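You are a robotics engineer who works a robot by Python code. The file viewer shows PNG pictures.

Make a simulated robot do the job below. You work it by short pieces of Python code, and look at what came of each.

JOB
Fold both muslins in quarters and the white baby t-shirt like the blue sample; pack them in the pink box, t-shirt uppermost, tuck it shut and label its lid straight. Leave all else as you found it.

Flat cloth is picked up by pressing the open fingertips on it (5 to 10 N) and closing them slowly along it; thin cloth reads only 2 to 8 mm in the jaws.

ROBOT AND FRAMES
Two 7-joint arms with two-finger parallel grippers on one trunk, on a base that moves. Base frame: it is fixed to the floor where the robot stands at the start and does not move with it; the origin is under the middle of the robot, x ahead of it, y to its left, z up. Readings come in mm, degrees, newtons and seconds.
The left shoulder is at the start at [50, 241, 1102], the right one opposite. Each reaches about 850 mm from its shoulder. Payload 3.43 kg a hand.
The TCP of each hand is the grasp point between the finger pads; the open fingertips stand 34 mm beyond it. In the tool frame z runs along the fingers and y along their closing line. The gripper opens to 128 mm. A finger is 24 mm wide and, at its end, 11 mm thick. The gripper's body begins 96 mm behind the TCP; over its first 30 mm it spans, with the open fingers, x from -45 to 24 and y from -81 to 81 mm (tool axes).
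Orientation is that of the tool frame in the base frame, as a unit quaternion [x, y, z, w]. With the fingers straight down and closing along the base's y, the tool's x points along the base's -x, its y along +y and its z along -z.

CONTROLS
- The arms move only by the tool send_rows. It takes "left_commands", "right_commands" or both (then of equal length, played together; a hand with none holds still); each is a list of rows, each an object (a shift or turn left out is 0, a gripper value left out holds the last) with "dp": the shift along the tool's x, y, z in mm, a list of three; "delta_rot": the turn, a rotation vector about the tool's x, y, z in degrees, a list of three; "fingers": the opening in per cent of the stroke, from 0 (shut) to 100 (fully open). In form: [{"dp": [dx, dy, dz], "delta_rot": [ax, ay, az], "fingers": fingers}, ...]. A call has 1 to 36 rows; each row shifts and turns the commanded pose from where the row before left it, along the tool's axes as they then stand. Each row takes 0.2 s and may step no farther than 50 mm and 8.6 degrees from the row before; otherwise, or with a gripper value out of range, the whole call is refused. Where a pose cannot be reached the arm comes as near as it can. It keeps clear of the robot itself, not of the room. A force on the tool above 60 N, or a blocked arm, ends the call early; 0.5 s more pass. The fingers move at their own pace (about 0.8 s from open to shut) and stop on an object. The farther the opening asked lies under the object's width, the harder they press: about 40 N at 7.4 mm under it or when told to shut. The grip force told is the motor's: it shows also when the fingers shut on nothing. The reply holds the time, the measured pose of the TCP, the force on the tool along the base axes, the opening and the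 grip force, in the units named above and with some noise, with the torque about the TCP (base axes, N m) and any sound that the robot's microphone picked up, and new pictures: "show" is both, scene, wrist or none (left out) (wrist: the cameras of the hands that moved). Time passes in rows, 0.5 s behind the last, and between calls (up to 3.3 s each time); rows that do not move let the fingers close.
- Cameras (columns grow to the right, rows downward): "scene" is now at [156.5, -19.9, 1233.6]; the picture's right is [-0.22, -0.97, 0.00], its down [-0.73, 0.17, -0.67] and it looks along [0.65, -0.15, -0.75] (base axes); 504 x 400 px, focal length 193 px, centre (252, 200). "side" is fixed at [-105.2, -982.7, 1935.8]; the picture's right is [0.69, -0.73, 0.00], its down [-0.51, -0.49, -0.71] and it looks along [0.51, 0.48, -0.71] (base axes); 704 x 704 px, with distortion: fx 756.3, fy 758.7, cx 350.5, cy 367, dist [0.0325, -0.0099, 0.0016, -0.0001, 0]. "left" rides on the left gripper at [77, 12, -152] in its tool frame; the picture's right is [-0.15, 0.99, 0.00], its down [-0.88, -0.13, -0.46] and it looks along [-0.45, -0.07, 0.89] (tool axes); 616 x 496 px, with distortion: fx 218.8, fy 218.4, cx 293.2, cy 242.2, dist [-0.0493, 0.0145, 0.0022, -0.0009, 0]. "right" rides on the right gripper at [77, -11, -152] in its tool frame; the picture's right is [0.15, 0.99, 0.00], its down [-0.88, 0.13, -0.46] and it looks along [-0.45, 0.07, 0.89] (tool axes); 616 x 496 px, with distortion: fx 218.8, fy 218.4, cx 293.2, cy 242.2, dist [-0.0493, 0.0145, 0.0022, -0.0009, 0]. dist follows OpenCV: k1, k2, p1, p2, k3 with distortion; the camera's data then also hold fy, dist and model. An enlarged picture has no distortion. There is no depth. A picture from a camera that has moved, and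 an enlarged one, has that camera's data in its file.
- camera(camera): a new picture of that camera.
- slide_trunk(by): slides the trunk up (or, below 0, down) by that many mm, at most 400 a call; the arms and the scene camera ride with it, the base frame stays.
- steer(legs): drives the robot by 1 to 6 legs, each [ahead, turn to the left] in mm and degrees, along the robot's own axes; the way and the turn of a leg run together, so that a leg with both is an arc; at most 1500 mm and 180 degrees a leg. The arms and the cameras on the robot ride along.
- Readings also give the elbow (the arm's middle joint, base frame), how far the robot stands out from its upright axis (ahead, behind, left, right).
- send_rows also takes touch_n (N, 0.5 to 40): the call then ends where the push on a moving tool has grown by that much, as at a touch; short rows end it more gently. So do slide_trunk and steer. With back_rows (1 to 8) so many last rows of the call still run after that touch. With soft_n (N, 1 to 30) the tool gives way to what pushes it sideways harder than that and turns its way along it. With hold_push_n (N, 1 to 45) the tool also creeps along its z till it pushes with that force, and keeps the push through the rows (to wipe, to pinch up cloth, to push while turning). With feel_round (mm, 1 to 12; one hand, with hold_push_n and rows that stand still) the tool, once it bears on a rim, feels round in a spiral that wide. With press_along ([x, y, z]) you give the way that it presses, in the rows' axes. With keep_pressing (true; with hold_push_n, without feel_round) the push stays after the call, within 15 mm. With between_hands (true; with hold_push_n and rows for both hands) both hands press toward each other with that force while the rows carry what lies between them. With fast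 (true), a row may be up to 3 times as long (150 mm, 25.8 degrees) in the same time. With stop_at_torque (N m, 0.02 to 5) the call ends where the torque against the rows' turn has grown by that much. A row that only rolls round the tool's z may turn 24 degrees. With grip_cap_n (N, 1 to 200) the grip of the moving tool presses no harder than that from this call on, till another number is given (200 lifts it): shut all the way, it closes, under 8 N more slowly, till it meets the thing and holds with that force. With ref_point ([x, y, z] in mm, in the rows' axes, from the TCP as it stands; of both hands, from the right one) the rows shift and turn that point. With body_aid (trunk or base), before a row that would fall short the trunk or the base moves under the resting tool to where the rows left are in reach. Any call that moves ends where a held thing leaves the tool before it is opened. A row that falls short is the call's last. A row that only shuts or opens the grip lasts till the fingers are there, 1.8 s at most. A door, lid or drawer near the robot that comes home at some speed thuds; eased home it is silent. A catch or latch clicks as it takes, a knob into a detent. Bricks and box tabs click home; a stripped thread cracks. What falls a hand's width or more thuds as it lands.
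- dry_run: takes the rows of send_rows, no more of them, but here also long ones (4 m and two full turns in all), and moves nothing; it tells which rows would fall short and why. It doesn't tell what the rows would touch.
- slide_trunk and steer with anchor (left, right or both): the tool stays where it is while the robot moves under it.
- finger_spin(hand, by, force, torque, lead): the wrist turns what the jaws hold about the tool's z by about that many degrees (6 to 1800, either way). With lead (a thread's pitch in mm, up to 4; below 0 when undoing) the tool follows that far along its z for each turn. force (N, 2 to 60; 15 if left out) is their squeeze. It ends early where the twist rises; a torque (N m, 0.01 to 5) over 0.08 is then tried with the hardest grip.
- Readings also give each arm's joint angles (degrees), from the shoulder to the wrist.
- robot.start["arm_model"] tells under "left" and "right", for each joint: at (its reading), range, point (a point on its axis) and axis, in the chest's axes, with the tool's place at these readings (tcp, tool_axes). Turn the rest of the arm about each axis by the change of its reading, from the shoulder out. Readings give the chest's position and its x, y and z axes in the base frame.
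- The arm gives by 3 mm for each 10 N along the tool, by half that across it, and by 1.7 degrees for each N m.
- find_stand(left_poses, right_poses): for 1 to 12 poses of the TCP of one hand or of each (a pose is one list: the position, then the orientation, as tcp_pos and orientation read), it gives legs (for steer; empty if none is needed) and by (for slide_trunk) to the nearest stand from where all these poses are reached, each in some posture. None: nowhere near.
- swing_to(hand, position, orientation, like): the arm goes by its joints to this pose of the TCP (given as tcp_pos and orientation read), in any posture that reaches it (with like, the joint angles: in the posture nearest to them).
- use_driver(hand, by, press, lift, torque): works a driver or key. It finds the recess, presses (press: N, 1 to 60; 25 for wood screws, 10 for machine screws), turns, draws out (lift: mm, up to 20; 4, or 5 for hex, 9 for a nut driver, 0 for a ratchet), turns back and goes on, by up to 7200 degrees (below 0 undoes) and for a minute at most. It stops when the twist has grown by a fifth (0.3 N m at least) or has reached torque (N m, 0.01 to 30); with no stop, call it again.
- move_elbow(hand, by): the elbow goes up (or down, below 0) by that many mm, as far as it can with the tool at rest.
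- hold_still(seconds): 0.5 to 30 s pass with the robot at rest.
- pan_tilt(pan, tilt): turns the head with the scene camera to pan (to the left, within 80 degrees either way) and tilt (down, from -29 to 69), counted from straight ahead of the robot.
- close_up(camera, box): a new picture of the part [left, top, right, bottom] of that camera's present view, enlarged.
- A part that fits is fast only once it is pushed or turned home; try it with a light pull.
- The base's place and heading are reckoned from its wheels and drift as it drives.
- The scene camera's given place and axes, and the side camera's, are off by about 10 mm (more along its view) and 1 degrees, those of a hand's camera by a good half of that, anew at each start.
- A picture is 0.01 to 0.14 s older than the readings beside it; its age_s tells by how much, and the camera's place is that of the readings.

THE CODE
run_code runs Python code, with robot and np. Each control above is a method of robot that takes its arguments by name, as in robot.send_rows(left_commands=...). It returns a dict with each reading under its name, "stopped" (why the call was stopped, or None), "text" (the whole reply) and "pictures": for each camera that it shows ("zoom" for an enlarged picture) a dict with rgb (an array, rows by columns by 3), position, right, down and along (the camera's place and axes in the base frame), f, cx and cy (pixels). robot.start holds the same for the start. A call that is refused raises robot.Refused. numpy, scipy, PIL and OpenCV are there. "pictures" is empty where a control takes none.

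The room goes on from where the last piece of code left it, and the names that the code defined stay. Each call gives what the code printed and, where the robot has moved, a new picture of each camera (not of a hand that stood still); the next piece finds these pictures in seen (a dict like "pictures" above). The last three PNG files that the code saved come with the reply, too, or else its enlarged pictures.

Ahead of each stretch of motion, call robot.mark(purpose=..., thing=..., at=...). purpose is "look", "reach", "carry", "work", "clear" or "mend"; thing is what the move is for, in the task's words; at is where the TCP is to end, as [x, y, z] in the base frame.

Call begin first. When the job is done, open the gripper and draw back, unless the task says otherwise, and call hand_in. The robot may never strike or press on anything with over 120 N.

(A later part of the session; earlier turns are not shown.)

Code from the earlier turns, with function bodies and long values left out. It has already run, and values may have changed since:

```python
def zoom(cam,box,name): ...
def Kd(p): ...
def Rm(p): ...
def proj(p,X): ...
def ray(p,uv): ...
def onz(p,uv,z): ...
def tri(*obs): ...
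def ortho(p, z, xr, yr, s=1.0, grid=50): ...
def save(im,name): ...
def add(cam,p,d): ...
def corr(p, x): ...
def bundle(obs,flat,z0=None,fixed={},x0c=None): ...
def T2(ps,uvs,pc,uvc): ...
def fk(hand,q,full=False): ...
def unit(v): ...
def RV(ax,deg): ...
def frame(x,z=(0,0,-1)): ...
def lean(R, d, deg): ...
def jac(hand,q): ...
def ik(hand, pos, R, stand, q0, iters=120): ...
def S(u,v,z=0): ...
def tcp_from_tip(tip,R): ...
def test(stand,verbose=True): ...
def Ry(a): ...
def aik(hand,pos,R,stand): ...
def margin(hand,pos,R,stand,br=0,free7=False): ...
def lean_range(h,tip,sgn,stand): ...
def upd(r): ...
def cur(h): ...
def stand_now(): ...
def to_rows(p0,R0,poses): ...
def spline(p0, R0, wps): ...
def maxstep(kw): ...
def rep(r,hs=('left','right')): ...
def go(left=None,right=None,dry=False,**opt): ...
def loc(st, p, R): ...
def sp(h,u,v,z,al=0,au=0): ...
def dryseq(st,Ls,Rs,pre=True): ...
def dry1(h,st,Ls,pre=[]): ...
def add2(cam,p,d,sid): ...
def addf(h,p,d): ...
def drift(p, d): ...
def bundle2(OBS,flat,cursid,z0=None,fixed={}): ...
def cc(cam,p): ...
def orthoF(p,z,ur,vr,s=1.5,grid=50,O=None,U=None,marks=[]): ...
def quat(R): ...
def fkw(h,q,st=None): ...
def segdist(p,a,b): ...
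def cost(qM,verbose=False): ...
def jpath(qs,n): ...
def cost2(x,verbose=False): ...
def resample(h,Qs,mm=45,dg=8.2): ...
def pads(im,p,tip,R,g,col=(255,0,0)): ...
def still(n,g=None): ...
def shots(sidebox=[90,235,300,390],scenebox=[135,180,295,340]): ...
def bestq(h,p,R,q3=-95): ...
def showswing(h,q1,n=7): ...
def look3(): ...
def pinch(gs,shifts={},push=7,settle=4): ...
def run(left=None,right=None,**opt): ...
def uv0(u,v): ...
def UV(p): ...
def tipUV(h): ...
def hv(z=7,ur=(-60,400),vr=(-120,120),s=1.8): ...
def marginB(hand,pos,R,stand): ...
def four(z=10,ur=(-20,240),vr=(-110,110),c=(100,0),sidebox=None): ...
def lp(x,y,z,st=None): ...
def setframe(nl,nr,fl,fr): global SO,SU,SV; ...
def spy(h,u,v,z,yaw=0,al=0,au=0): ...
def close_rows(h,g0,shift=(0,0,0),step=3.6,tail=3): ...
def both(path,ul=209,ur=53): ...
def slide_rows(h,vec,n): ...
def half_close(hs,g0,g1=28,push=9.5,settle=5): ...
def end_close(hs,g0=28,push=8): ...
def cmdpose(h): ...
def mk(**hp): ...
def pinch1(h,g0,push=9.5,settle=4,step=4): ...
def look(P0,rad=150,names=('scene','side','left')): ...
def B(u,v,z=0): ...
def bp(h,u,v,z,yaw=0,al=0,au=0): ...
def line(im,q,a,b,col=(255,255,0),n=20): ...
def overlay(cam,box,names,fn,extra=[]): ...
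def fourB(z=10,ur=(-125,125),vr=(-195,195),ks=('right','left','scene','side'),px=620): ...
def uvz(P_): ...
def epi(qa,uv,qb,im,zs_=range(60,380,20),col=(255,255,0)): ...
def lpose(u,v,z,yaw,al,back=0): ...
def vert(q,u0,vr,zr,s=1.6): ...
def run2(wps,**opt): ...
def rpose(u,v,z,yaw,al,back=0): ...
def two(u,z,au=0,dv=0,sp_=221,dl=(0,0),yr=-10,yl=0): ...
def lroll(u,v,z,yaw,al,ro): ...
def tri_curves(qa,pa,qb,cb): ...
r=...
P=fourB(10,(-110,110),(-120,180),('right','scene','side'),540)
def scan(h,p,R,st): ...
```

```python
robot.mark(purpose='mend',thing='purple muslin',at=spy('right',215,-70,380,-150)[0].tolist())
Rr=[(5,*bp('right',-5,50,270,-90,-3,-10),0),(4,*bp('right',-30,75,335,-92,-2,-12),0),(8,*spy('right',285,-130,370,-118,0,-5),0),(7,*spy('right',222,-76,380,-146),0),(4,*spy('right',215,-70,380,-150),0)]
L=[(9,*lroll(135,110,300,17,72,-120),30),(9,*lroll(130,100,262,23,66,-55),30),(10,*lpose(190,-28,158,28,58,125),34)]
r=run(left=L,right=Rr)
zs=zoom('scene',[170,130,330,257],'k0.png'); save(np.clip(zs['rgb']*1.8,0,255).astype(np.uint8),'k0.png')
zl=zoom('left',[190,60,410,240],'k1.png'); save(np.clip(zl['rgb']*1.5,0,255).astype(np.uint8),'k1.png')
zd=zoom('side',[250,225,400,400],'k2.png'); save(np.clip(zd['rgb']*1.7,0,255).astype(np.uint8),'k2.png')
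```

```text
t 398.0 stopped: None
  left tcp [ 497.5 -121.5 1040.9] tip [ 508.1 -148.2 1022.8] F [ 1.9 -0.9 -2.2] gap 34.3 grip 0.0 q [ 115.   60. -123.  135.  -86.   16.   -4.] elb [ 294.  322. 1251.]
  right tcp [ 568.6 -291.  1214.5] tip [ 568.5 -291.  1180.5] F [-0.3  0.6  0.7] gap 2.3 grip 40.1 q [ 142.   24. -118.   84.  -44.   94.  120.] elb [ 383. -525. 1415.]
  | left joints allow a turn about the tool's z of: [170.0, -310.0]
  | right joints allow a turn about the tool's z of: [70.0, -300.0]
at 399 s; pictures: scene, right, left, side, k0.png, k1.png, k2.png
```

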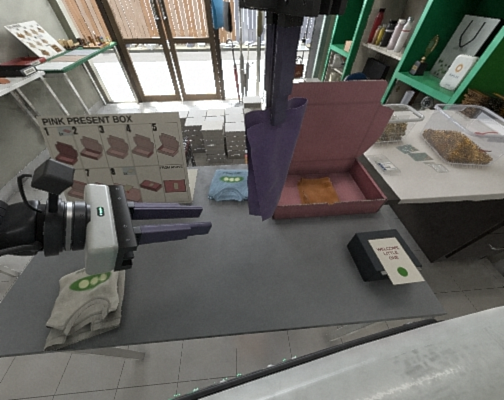

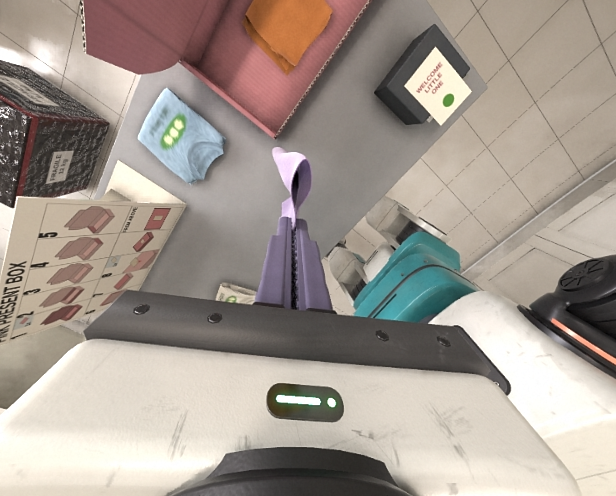

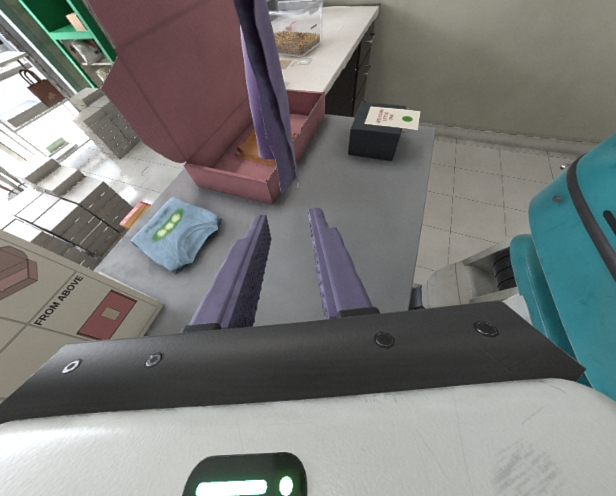

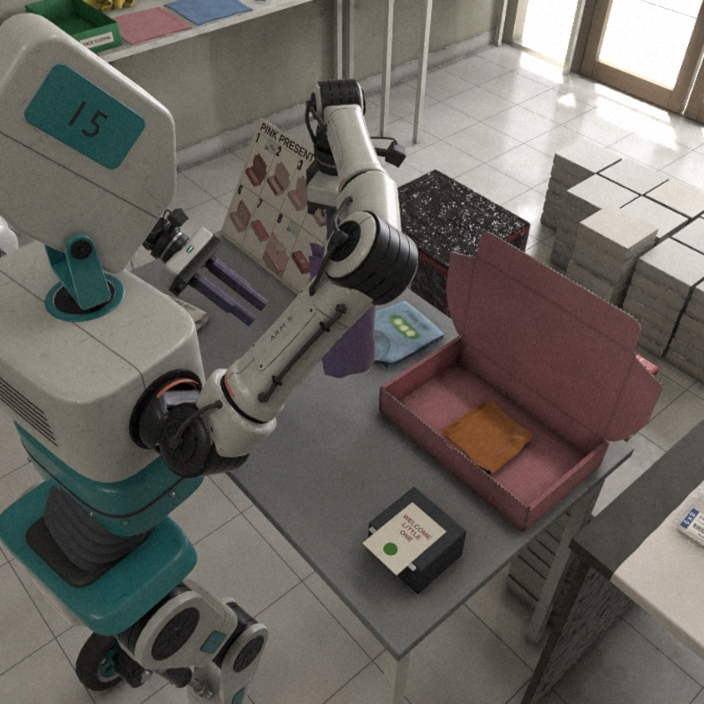

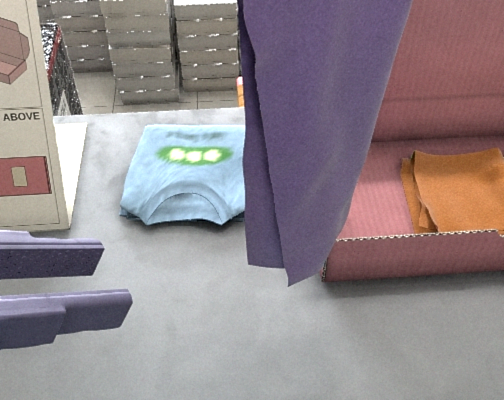

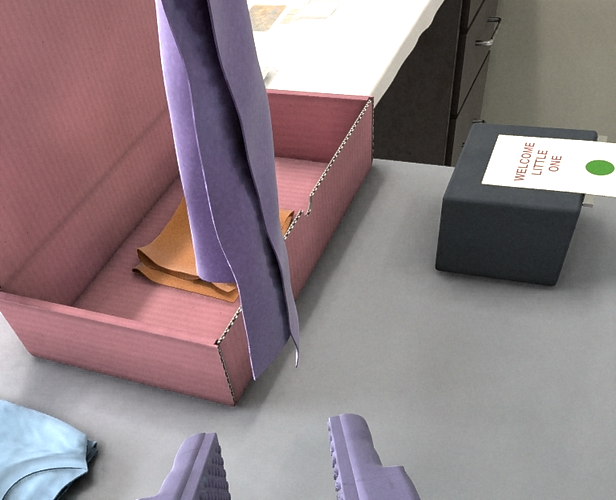

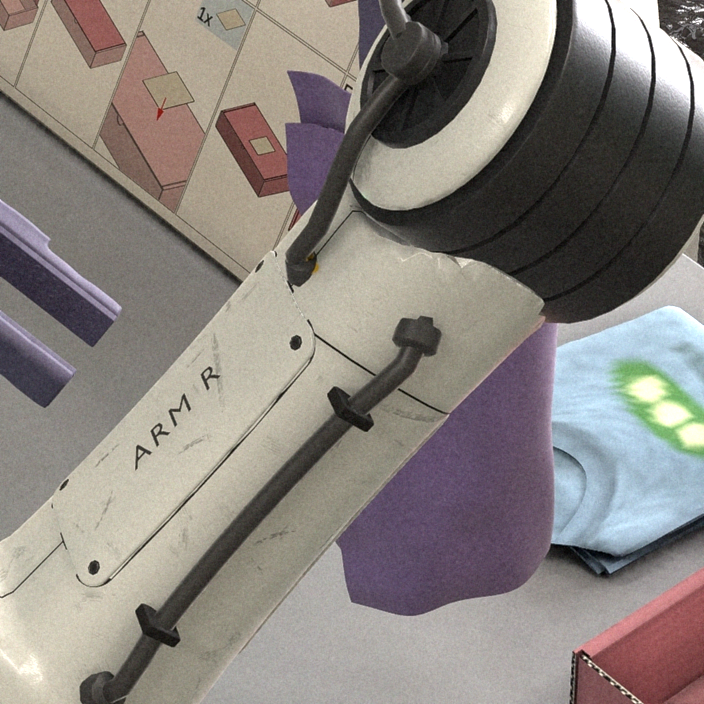

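```python
qs,ql,qd=cc('scene',zs),cc('left',zl),cc('side',zd)
for nm,o in [('long',[(qs,(248,264)),(ql,(254,381))]),('short',[(qs,(289,286)),(ql,(297,367))]),('short3',[(qs,(289,286)),(ql,(297,367)),(qd,(351,602))])]:
    P_,e=tri(*o); print(nm,uvz(P_),np.round(e,1))
le=[(248,264),(246,200),(244,130),(241,60)]
for pa in [(248,340),(240,300),(225,258),(208,200)]:
    P_,e=tri_curves(ql,pa,qs,le); print(pa,uvz(P_),np.round(e,1))
for pa in [(275,355),(288,338)]:
    P_,e=tri_curves(ql,pa,qs,[(248,264),(290,268),(320,270)]); print('hem',pa,uvz(P_),np.round(e,1))
se=[(289,286),(278,210),(265,140),(255,70)]
for pa in [(290,335),(283,295),(270,240)]:
    P_,e=tri_curves(ql,pa,qs,se); print('short',pa,uvz(P_),np.round(e,1))
```

```text
long [206.6 -24.2 146.4] [0.6 0.6]
short [197.3 -56.7 127.2] [0.4 0.4]
short3 [196.4 -56.8 126.6] [1.4 0.6 2. ]
(248, 340) [203.9 -24.  176. ] [0. 0.]
(240, 300) [202.9 -23.8 200.4] [0.1 0.1]
(225, 258) [205.6 -23.7 221.9] [0.1 0.1]
(208, 200) [207.1 -23.6 247.6] [0.1 0.1]
hem (275, 355) [196.3 -33.9 158.5] [0. 0.]
hem (288, 338) [200.9 -58.3 146.8] [0. 0.]
short (290, 335) [196.7 -53.5 154.6] [0.1 0.1]
short (283, 295) [195.3 -49.8 184.3] [0.2 0.2]
short (270, 240) [195.4 -45.8 217.2] [0.2 0.2]
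at 399 s; pictures: none, as the robot has not moved
```

```python
pg,Rg=lpose(206.5,-42,149,16,58)
robot.mark(purpose='mend',thing='purple muslin',at=pg.tolist())
r=run(left=[(5,*lpose(206.5,-42,149,18,58,55),28),(6,pg,Rg,28)])
zs=zoom('scene',[200,160,300,240],'k0.png'); save(np.clip(zs['rgb']*1.8,0,255).astype(np.uint8),'k0.png')
zl=zoom('left',[220,140,370,260],'k1.png'); save(np.clip(zl['rgb']*1.5,0,255).astype(np.uint8),'k1.png')
```

```text
t 401.4 stopped: None
  left tcp [ 557.6 -232.7  966.7] tip [ 562.7 -261.1  948.7] F [ 1.3 -1.  -1.9] gap 28.3 grip 0.0 q [  90.   34. -108.  108.  -69.   17.  -31.] elb [ 410.  228. 1182.]
  | left joints allow a turn about the tool's z of: [150.0, -330.0]
at 402 s; pictures: scene, left, side, k0.png, k1.png
```

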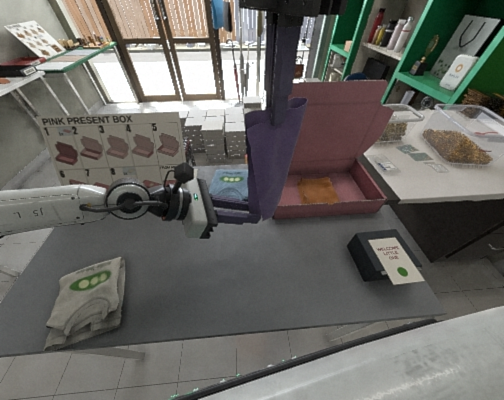

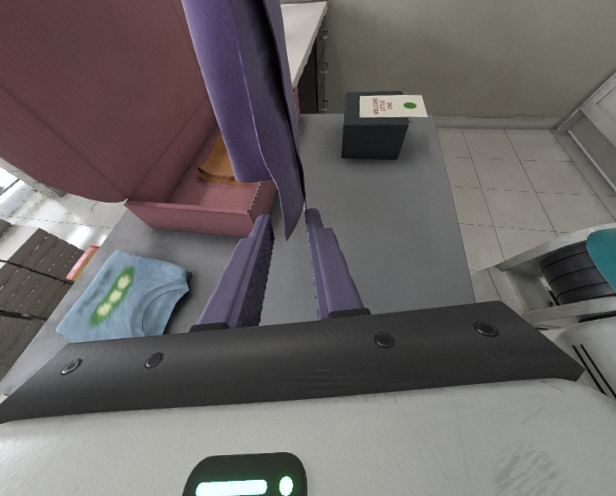

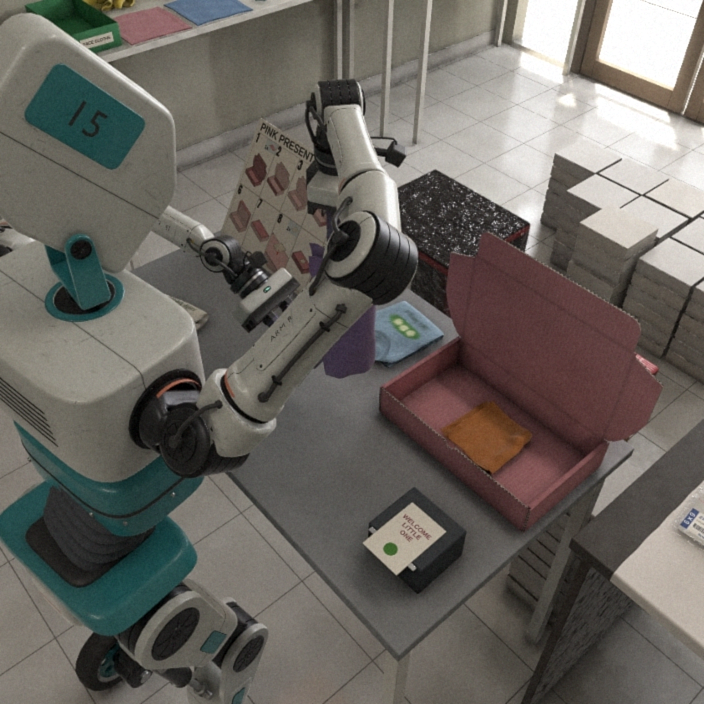

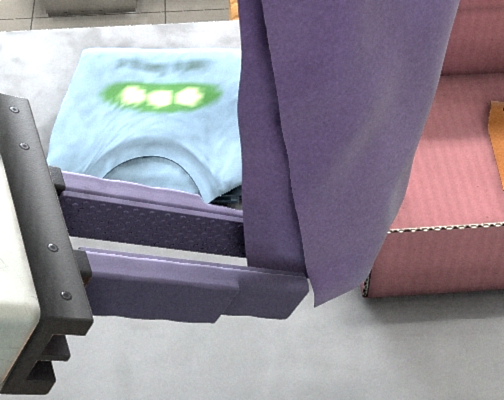

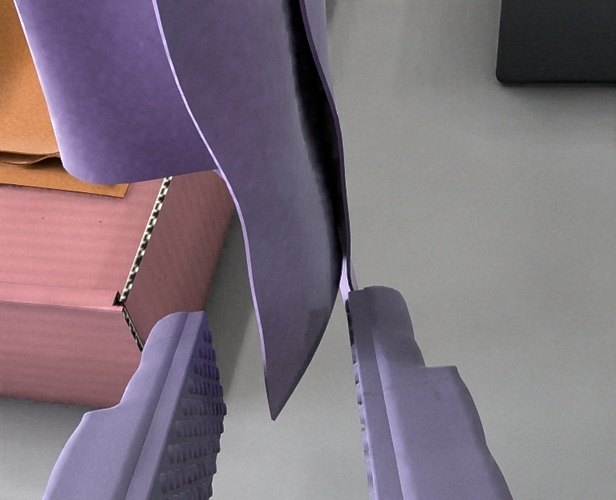

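```python
robot.mark(purpose='mend',thing='purple muslin',at=spy('left',175,70,385,20)[0].tolist())
r=upd(robot.send_rows(left_commands=still(1,0)+still(2))); rep(r,['left'])
if r['left_finger_gap']>0.5:
    L=[(6,*lpose(200,30,235,14,42),0),(7,*lpose(188,85,340,14,14),0),(4,*lpose(182,85,380,16,4),0),(13,*spy('left',175,70,385,20),0)]
    Rr=[(6,*spy('right',210,-90,370,-112),0),(7,*spy('right',200,-95,352,-66,-6),0),(4,*spy('right',192,-112,365,-42,-14),40),(6,*rpose(160,-150,330,-16,36),36),(7,*rpose(125,-110,250,-6,56),36)]
    r=run(left=L,right=Rr)
    zs=zoom('scene',[100,110,270,245],'k0.png'); save(np.clip(zs['rgb']*1.6,0,255).astype(np.uint8),'k0.png')
    zr=zoom('right',[170,20,450,280],'k1.png')
    zl=zoom('left',[190,100,390,261],'k2.png')
```

```text
t 402.9 stopped: None
  left tcp [ 557.4 -232.8  966.8] tip [ 562.5 -261.2  948.8] F [ 1.3 -0.8 -1.7] gap 1.6 grip 39.6 q [  90.   34. -108.  108.  -69.   17.  -31.] elb [ 410.  228. 1183.]
  | left joints allow a turn about the tool's z of: [150.0, -330.0]
t 409.6 stopped: None
  left tcp [ 541.9 -145.9 1218.4] tip [ 542.  -145.9 1184.4] F [ 0.5 -1.  -0.6] gap 1.6 grip 40.2 q [ 134.   10. -103.   76.  -47.   97.  -17.] elb [ 377.  101. 1404.]
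  right tcp [ 468.4 -348.1 1068.2] tip [ 474.2 -320.5 1049.2] F [-0.3  0.9  0. ] gap 36.1 grip 0.1 q [ 106.   95. -103.  137.  -52.   48.  -46.] elb [ 206. -741. 1186.]
  | left joints allow a turn about the tool's z of: [160.0, -210.0]
  | right joints allow a turn about the tool's z of: [220.0, -120.0]
at 410 s; pictures: scene, right, left, side, k0.png, k1.png, k2.png
```

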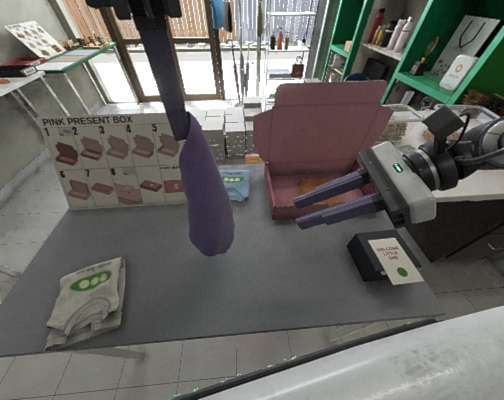

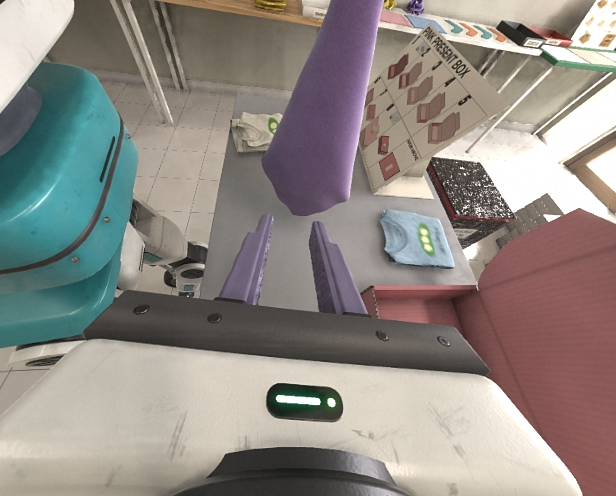

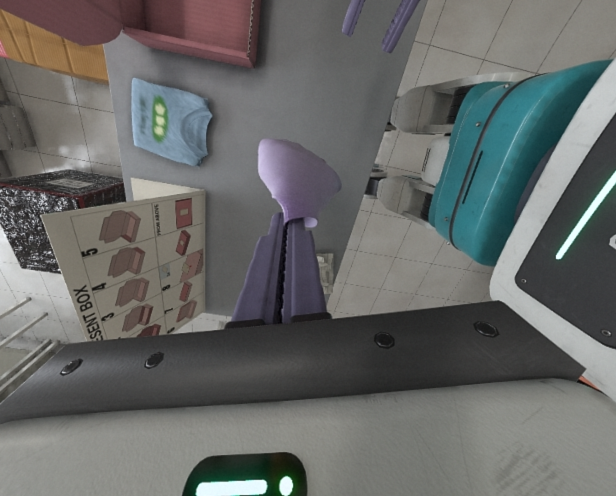

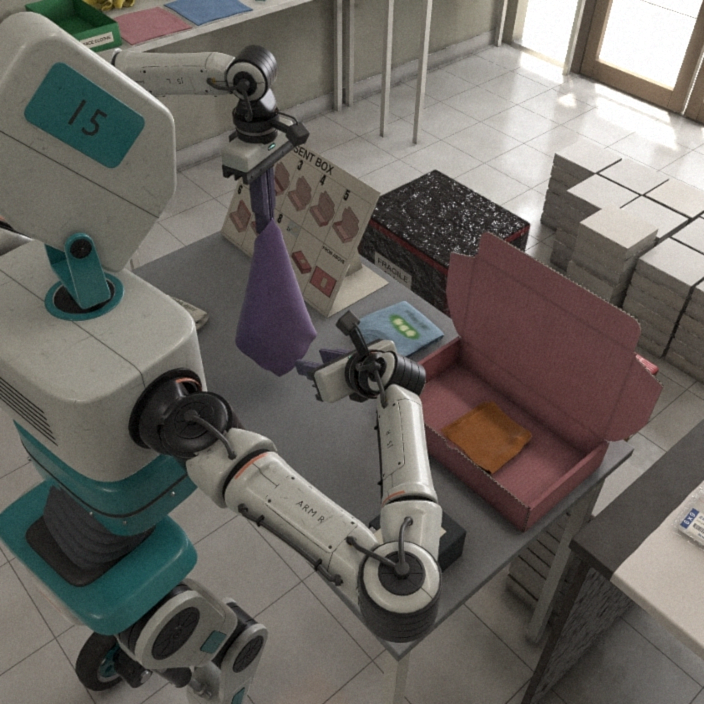

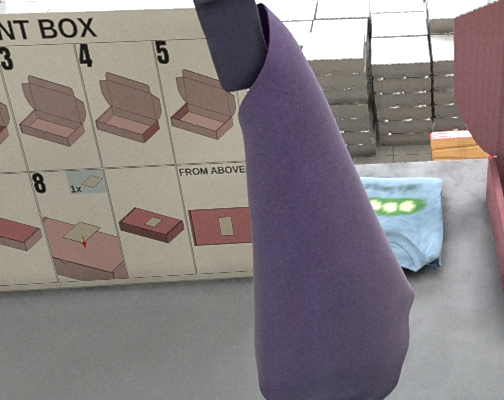

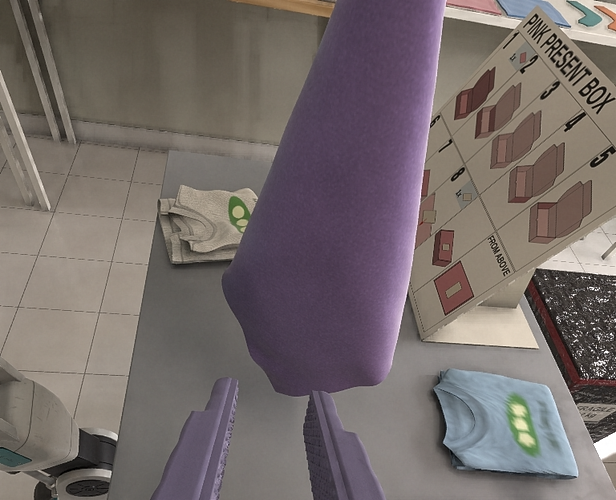

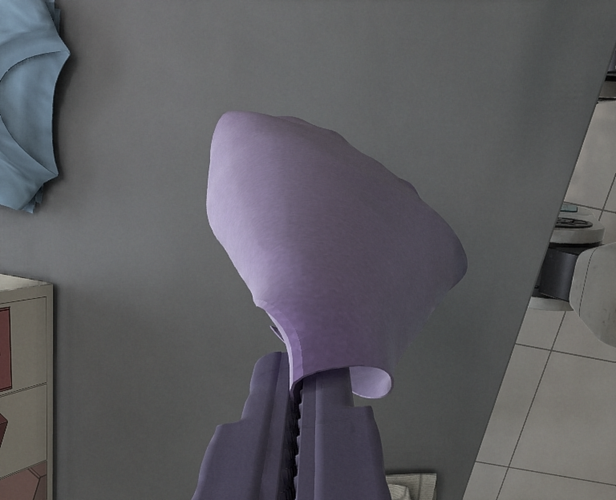

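```python
robot.mark(purpose='mend',thing='purple muslin',at=spy('left',175,60,385,-100)[0].tolist())
L=[]
for k in range(1,25):
    s_=0.5-0.5*np.cos(np.pi*k/24); L.append((1,*spy('left',175,70-10*s_,385,20-120*s_),0))
r=run(left=L)
zs=zoom('scene',[110,110,280,265],'k0.png'); save(np.clip(zs['rgb']*1.6,0,255).astype(np.uint8),'k0.png')
zr=zoom('right',[200,20,450,240],'k1.png')
zd=zoom('side',[200,215,350,385],'k2.png'); save(np.clip(zd['rgb']*1.7,0,255).astype(np.uint8),'k2.png')
```

```text
t 415.5 stopped: None
  left tcp [ 542.1 -156.8 1218.3] tip [ 542.2 -156.8 1184.3] F [ 1.2 -0.9 -0.8] gap 1.6 grip 40.0 q [ 124.    9.  -88.   74.  -59.  106. -130.] elb [ 409.   98. 1364.]
  | left joints allow a turn about the tool's z of: [40.0, -330.0]
at 416 s; pictures: scene, left, side, k0.png, k1.png, k2.png
```

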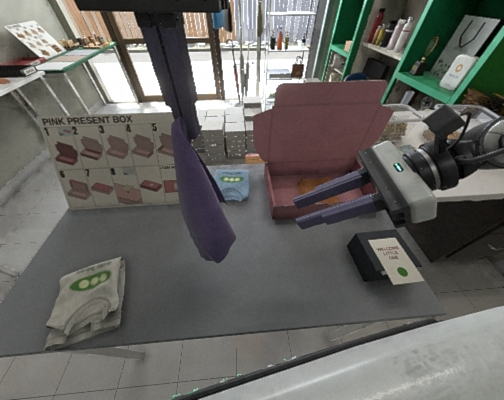

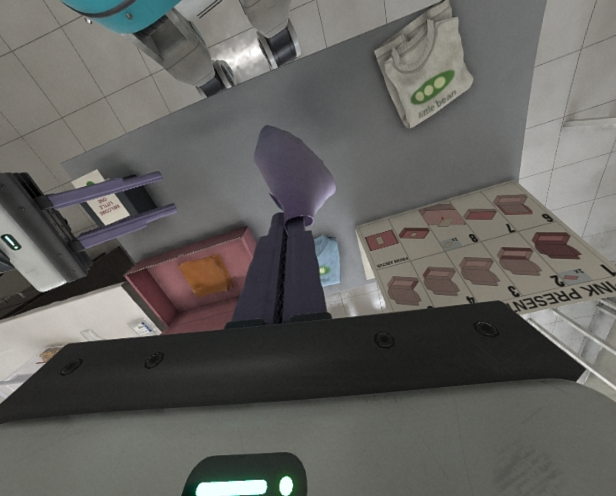

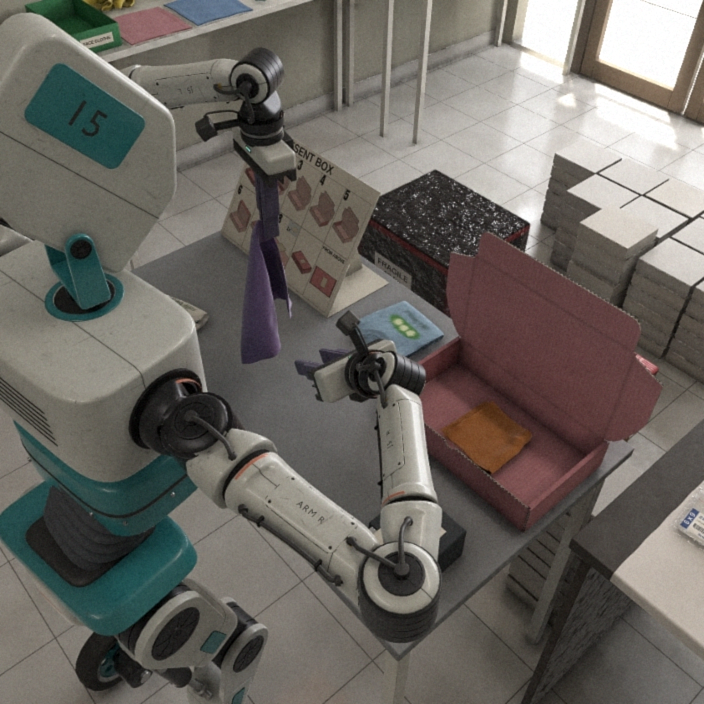

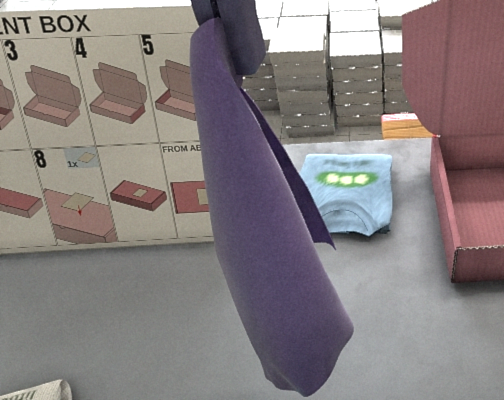

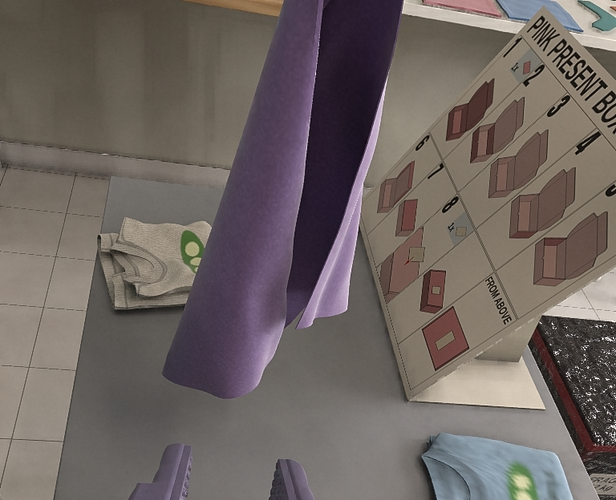

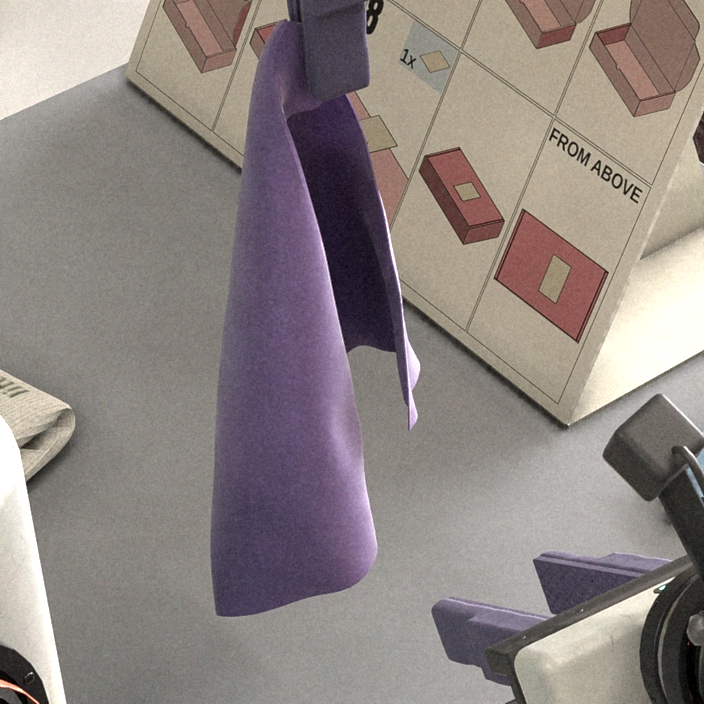

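```python
qs,qr,qd=cc('scene',zs),cc('right',zr),cc('side',zd)
P_,e=tri((qs,(335,249)),(qr,(298,328)),(qd,(410,430))); print('A',uvz(P_),np.round(e,1))
P_,e=tri((qs,(335,249)),(qr,(298,328))); print('A',uvz(P_),np.round(e,1))
se=[(335,249),(315,205),(290,160),(265,115)]
for pa in [(312,295),(328,255),(350,195)]:
    P_,e=tri_curves(qr,pa,qs,se); print('edge',pa,uvz(P_),np.round(e,1))
de=[(410,430),(417,420),(412,400),(420,375),(410,350)]
for pa in [(312,326),(318,317),(347,310)]:
    P_,e=tri_curves(qr,pa,qd,de); print('hem',pa,uvz(P_),np.round(e,1))
for pa in [(250,392),(285,330),(295,250)]:
    P_,e=tri_curves(qr,pa,qd,[(360,588),(377,555),(362,440),(345,350),(320,230)]); print('roll',pa,uvz(P_),np.round(e,1))
zr2=zoom('right',[285,110,365,175],'k1.png')
```

```text
A [173.7  21.2 221.4] [1.4 2.  2.7]
A [172.1  21.8 222.5] [0.7 0.7]
edge (312, 295) [176.4  27.5 243.5] [0.1 0.1]
edge (328, 255) [180.3  33.3 266. ] [0.1 0.1]
edge (350, 195) [184.3  42.3 294.2] [0.1 0.1]
hem (312, 326) [181.1  22.2 225.4] [0. 0.]
hem (318, 317) [185.7  30.5 226. ] [0. 0.]
hem (347, 310) [223.6  82.5 194.1] [0. 0.]
roll (250, 392) [149.8  13.7 170.6] [0.2 0.2]
roll (285, 330) [172.9  53.3 194.3] [0.1 0.1]
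roll (295, 250) [164.2  48.1 257.5] [0. 0.]
at 416 s; pictures: k1.png
```

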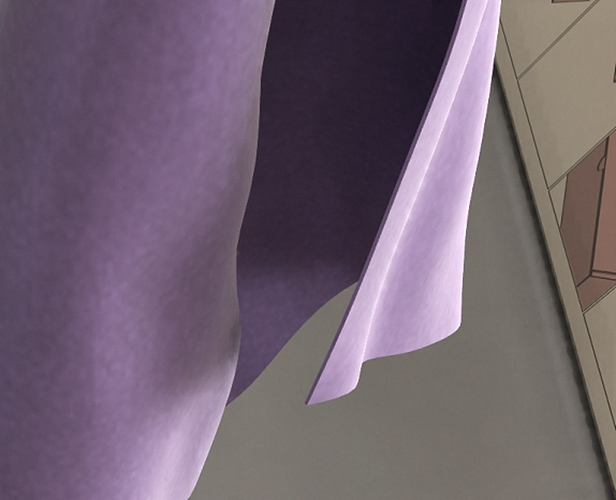

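```python
pg,Rg=rpose(184,42,221,-18,58)
robot.mark(purpose='mend',thing='purple muslin',at=pg.tolist())
r=run(right=[(7,*rpose(184,42,221,-18,58,65),26),(6,pg,Rg,26)])
zs=zoom('scene',[170,150,290,245],'k0.png'); save(np.clip(zs['rgb']*1.6,0,255).astype(np.uint8),'k0.png')
zr=zoom('right',[220,140,380,270],'k1.png')
```

```text
t 419.5 stopped: None
  right tcp [ 537.1 -201.  1039. ] tip [ 548.9 -174.5 1021.2] F [ 0.1  0.6 -0.5] gap 26.0 grip 0.2 q [  99.   59. -106.  135. -122.   26.   34.] elb [ 385. -673. 1213.]
  | right joints allow a turn about the tool's z of: [150.0, -250.0]
at 420 s; pictures: scene, right, side, k0.png, k1.png
```

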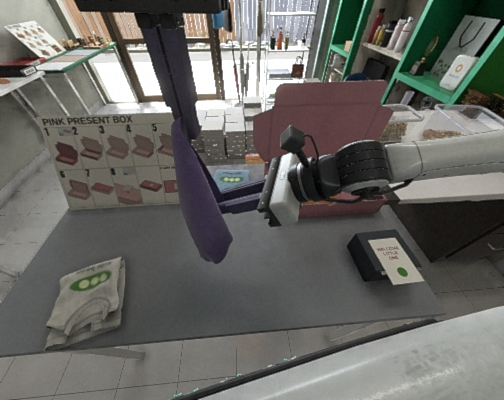

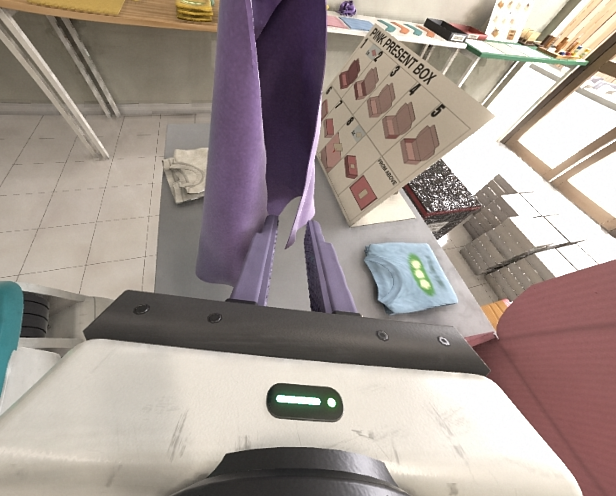

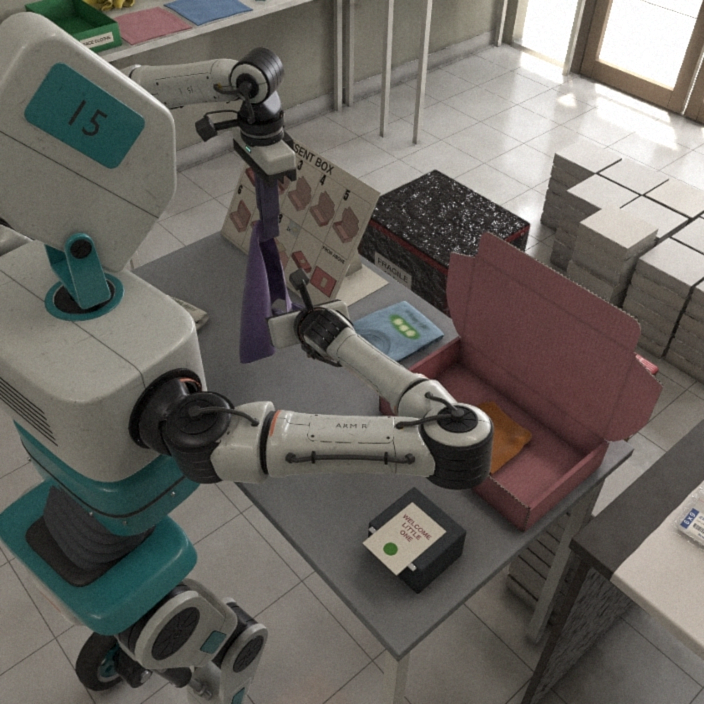

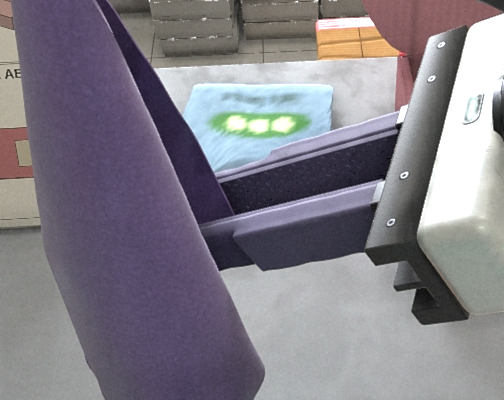

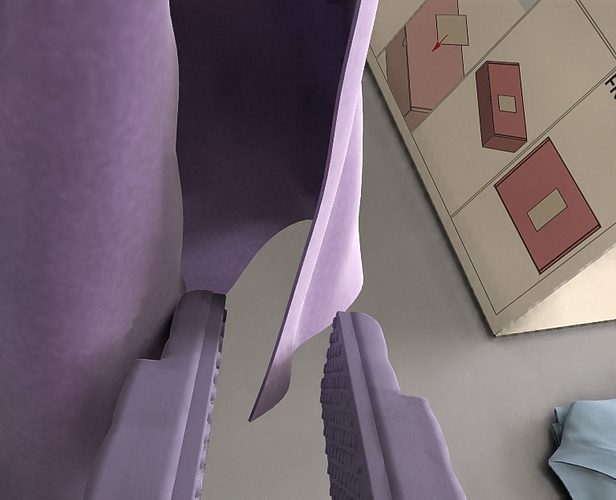

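```python
robot.mark(purpose='mend',thing='purple muslin',at=rpose(160,-85,300,-8,2)[0].tolist())
r=upd(robot.send_rows(right_commands=still(1,0)+still(2))); rep(r,['right'])
if r['right_finger_gap']>0.5:
    L=[(6,*spy('left',170,75,372,-115,1),0),(6,*spy('left',165,92,340,-128,2),0),(7,*spy('left',160,100,300,-135,3),0)]
    Rr=[(6,*rpose(180,-15,226,-12,46),0),(6,*rpose(170,-65,256,-8,26),0),(7,*rpose(160,-85,300,-8,2),0)]
    r=run(left=L,right=Rr)
    zs=zoom('scene',[135,140,325,290],'k0.png'); qs=cc('scene',zs); save(np.clip(zs['rgb']*1.7,0,255).astype(np.uint8),'k0.png')
    zd=zoom('side',[215,240,375,420],'k1.png'); qd=cc('side',zd); save(np.clip(zd['rgb']*1.7,0,255).astype(np.uint8),'k1.png')
    zl=zoom('left',[190,130,390,291],'k2.png')
```

```text
t 421.0 stopped: None
  right tcp [ 537.  -201.3 1039. ] tip [ 548.9 -174.9 1021.2] F [ 0.2  0.6 -0.2] gap 1.8 grip 39.5 q [  99.   59. -106.  135. -122.   26.   34.] elb [ 384. -673. 1213.]
  | right joints allow a turn about the tool's z of: [150.0, -250.0]
t 425.5 stopped: None
  left tcp [ 530.  -118.7 1135.9] tip [ 529.8 -121.4 1102. ] F [ -1.1 -15.4   1.7] gap 1.6 grip 39.6 q [ 112.   23.  -85.   95.  -66.   97. -160.] elb [ 419.  171. 1304.]
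  right tcp [ 511.1 -297.  1134.1] tip [ 511.3 -295.5 1100.1] F [ 1.3 14.4 -2.8] gap 1.8 grip 40.1 q [ 132.   37. -107.  109.  -55.   86.   -5.] elb [ 398. -587. 1364.]
  | left joints allow a turn about the tool's z of: [10.0, -360.0]
  | right joints allow a turn about the tool's z of: [200.0, -180.0]
at 427 s; pictures: scene, right, left, side, k0.png, k1.png, k2.png
```

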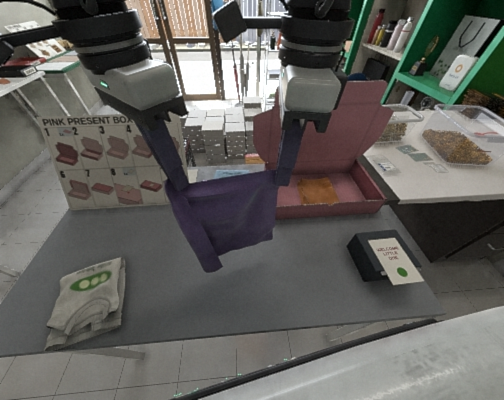

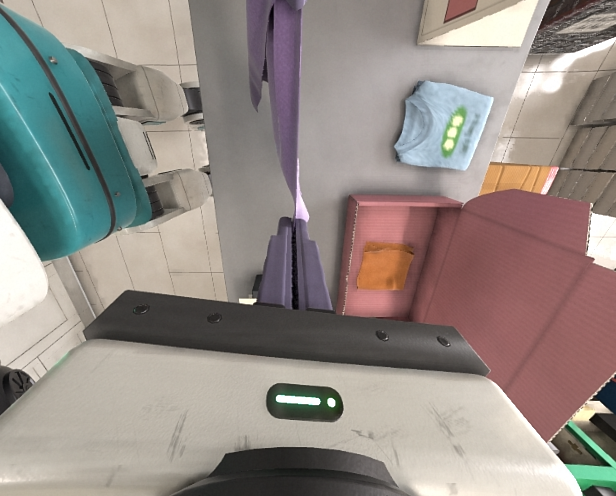

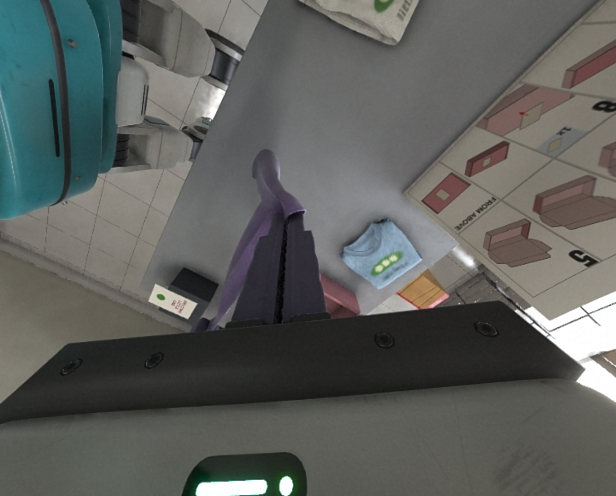

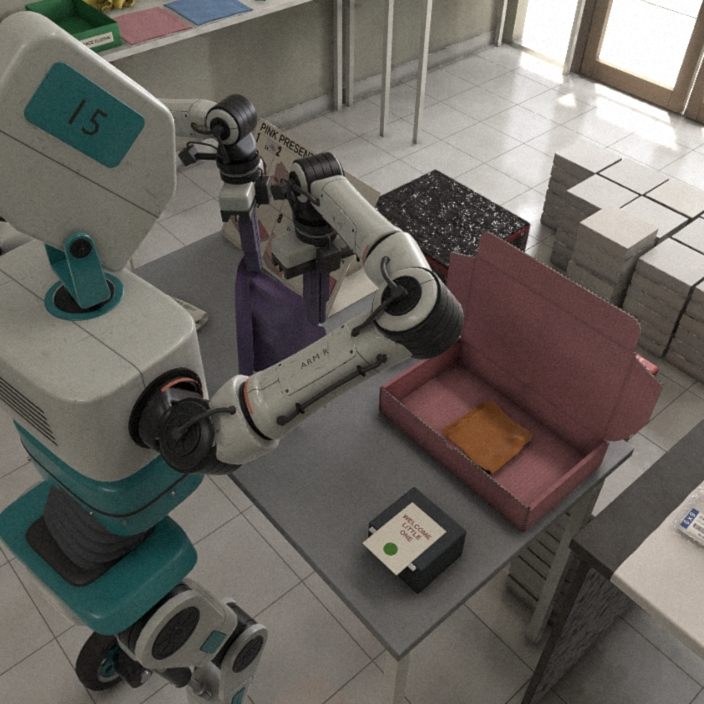

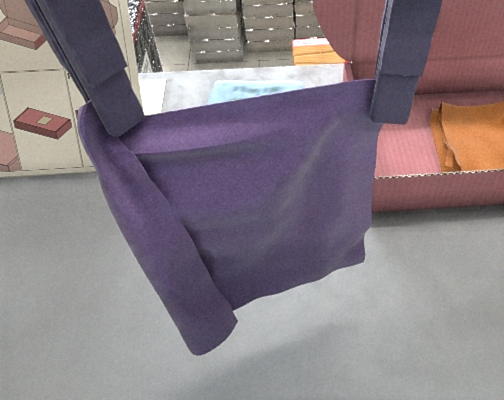

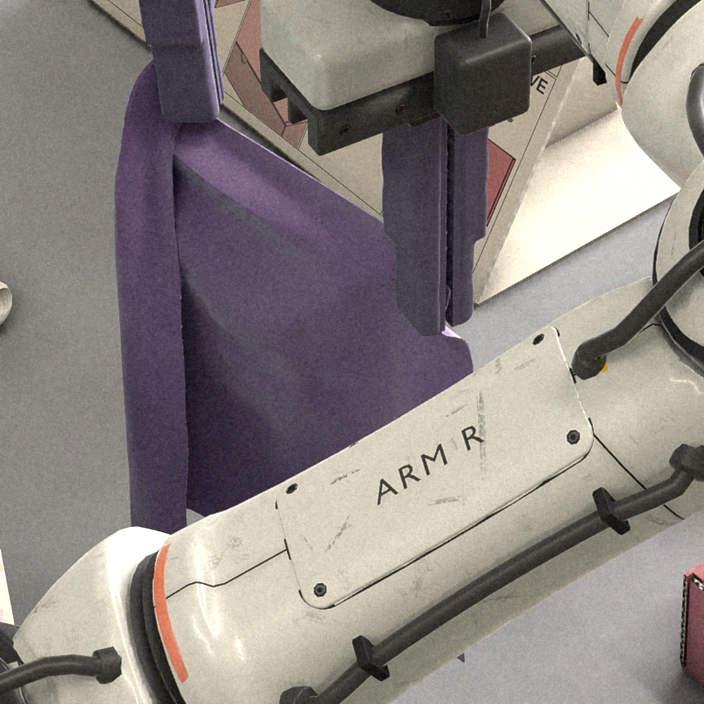

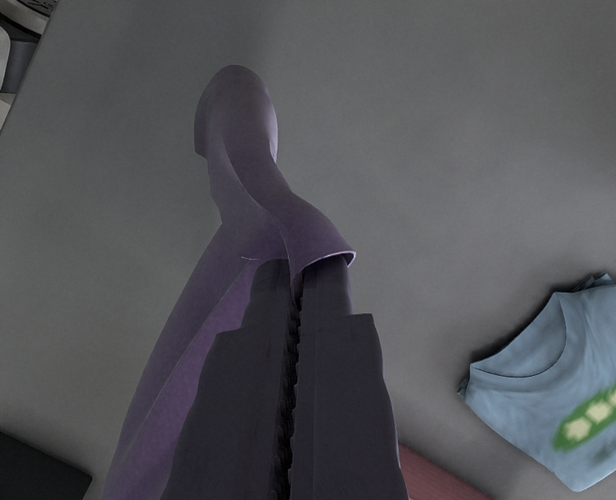

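```python
robot.mark(purpose='mend',thing='purple muslin',at=lpose(150,95,250,6,56)[0].tolist())
L=[(5,*spy('left',162,75,335,-132,6),0),(4,*spy('left',162,76,345,-128,8),14),(4,*spy('left',162,105,385,-105,14),20),(8,*spy('left',155,140,330,-48,34),30),(8,*lpose(150,95,250,6,56),34)]
Rr=[(5,*rpose(163,-80,372,-6,0),0),(4,*rpose(165,-80,382,-4,0),0),(20,*rpose(165,-80,382,-4,0),0)]
r=run(left=L,right=Rr)
zs=zoom('scene',[190,110,360,265],'k0.png'); save(np.clip(zs['rgb']*1.6,0,255).astype(np.uint8),'k0.png')
zl=zoom('left',[170,20,420,240],'k1.png'); save(np.clip(zl['rgb']*1.5,0,255).astype(np.uint8),'k1.png')
zr=zoom('right',[195,110,395,271],'k2.png')
```

```text
t 433.1 stopped: None
  left tcp [ 521.  -86. 1067.] tip [ 521.2 -113.6 1047.2] F [ 0.8 -1.  -2.7] gap 33.8 grip 0.0 q [ 100.   60. -100.  113.  -42.   50.  -58.] elb [ 309.  319. 1220.]
  right tcp [ 518.2 -295.5 1214.7] tip [ 518.1 -296.  1180.7] F [ 0.7 -0.6  0.7] gap 1.8 grip 39.9 q [ 137.   31. -103.   95.  -49.  100.  -12.] elb [ 392. -558. 1391.]
  | left joints allow a turn about the tool's z of: [120.0, -260.0]
  | right joints allow a turn about the tool's z of: [210.0, -170.0]
at 434 s; pictures: scene, right, left, side, k0.png, k1.png, k2.png
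```

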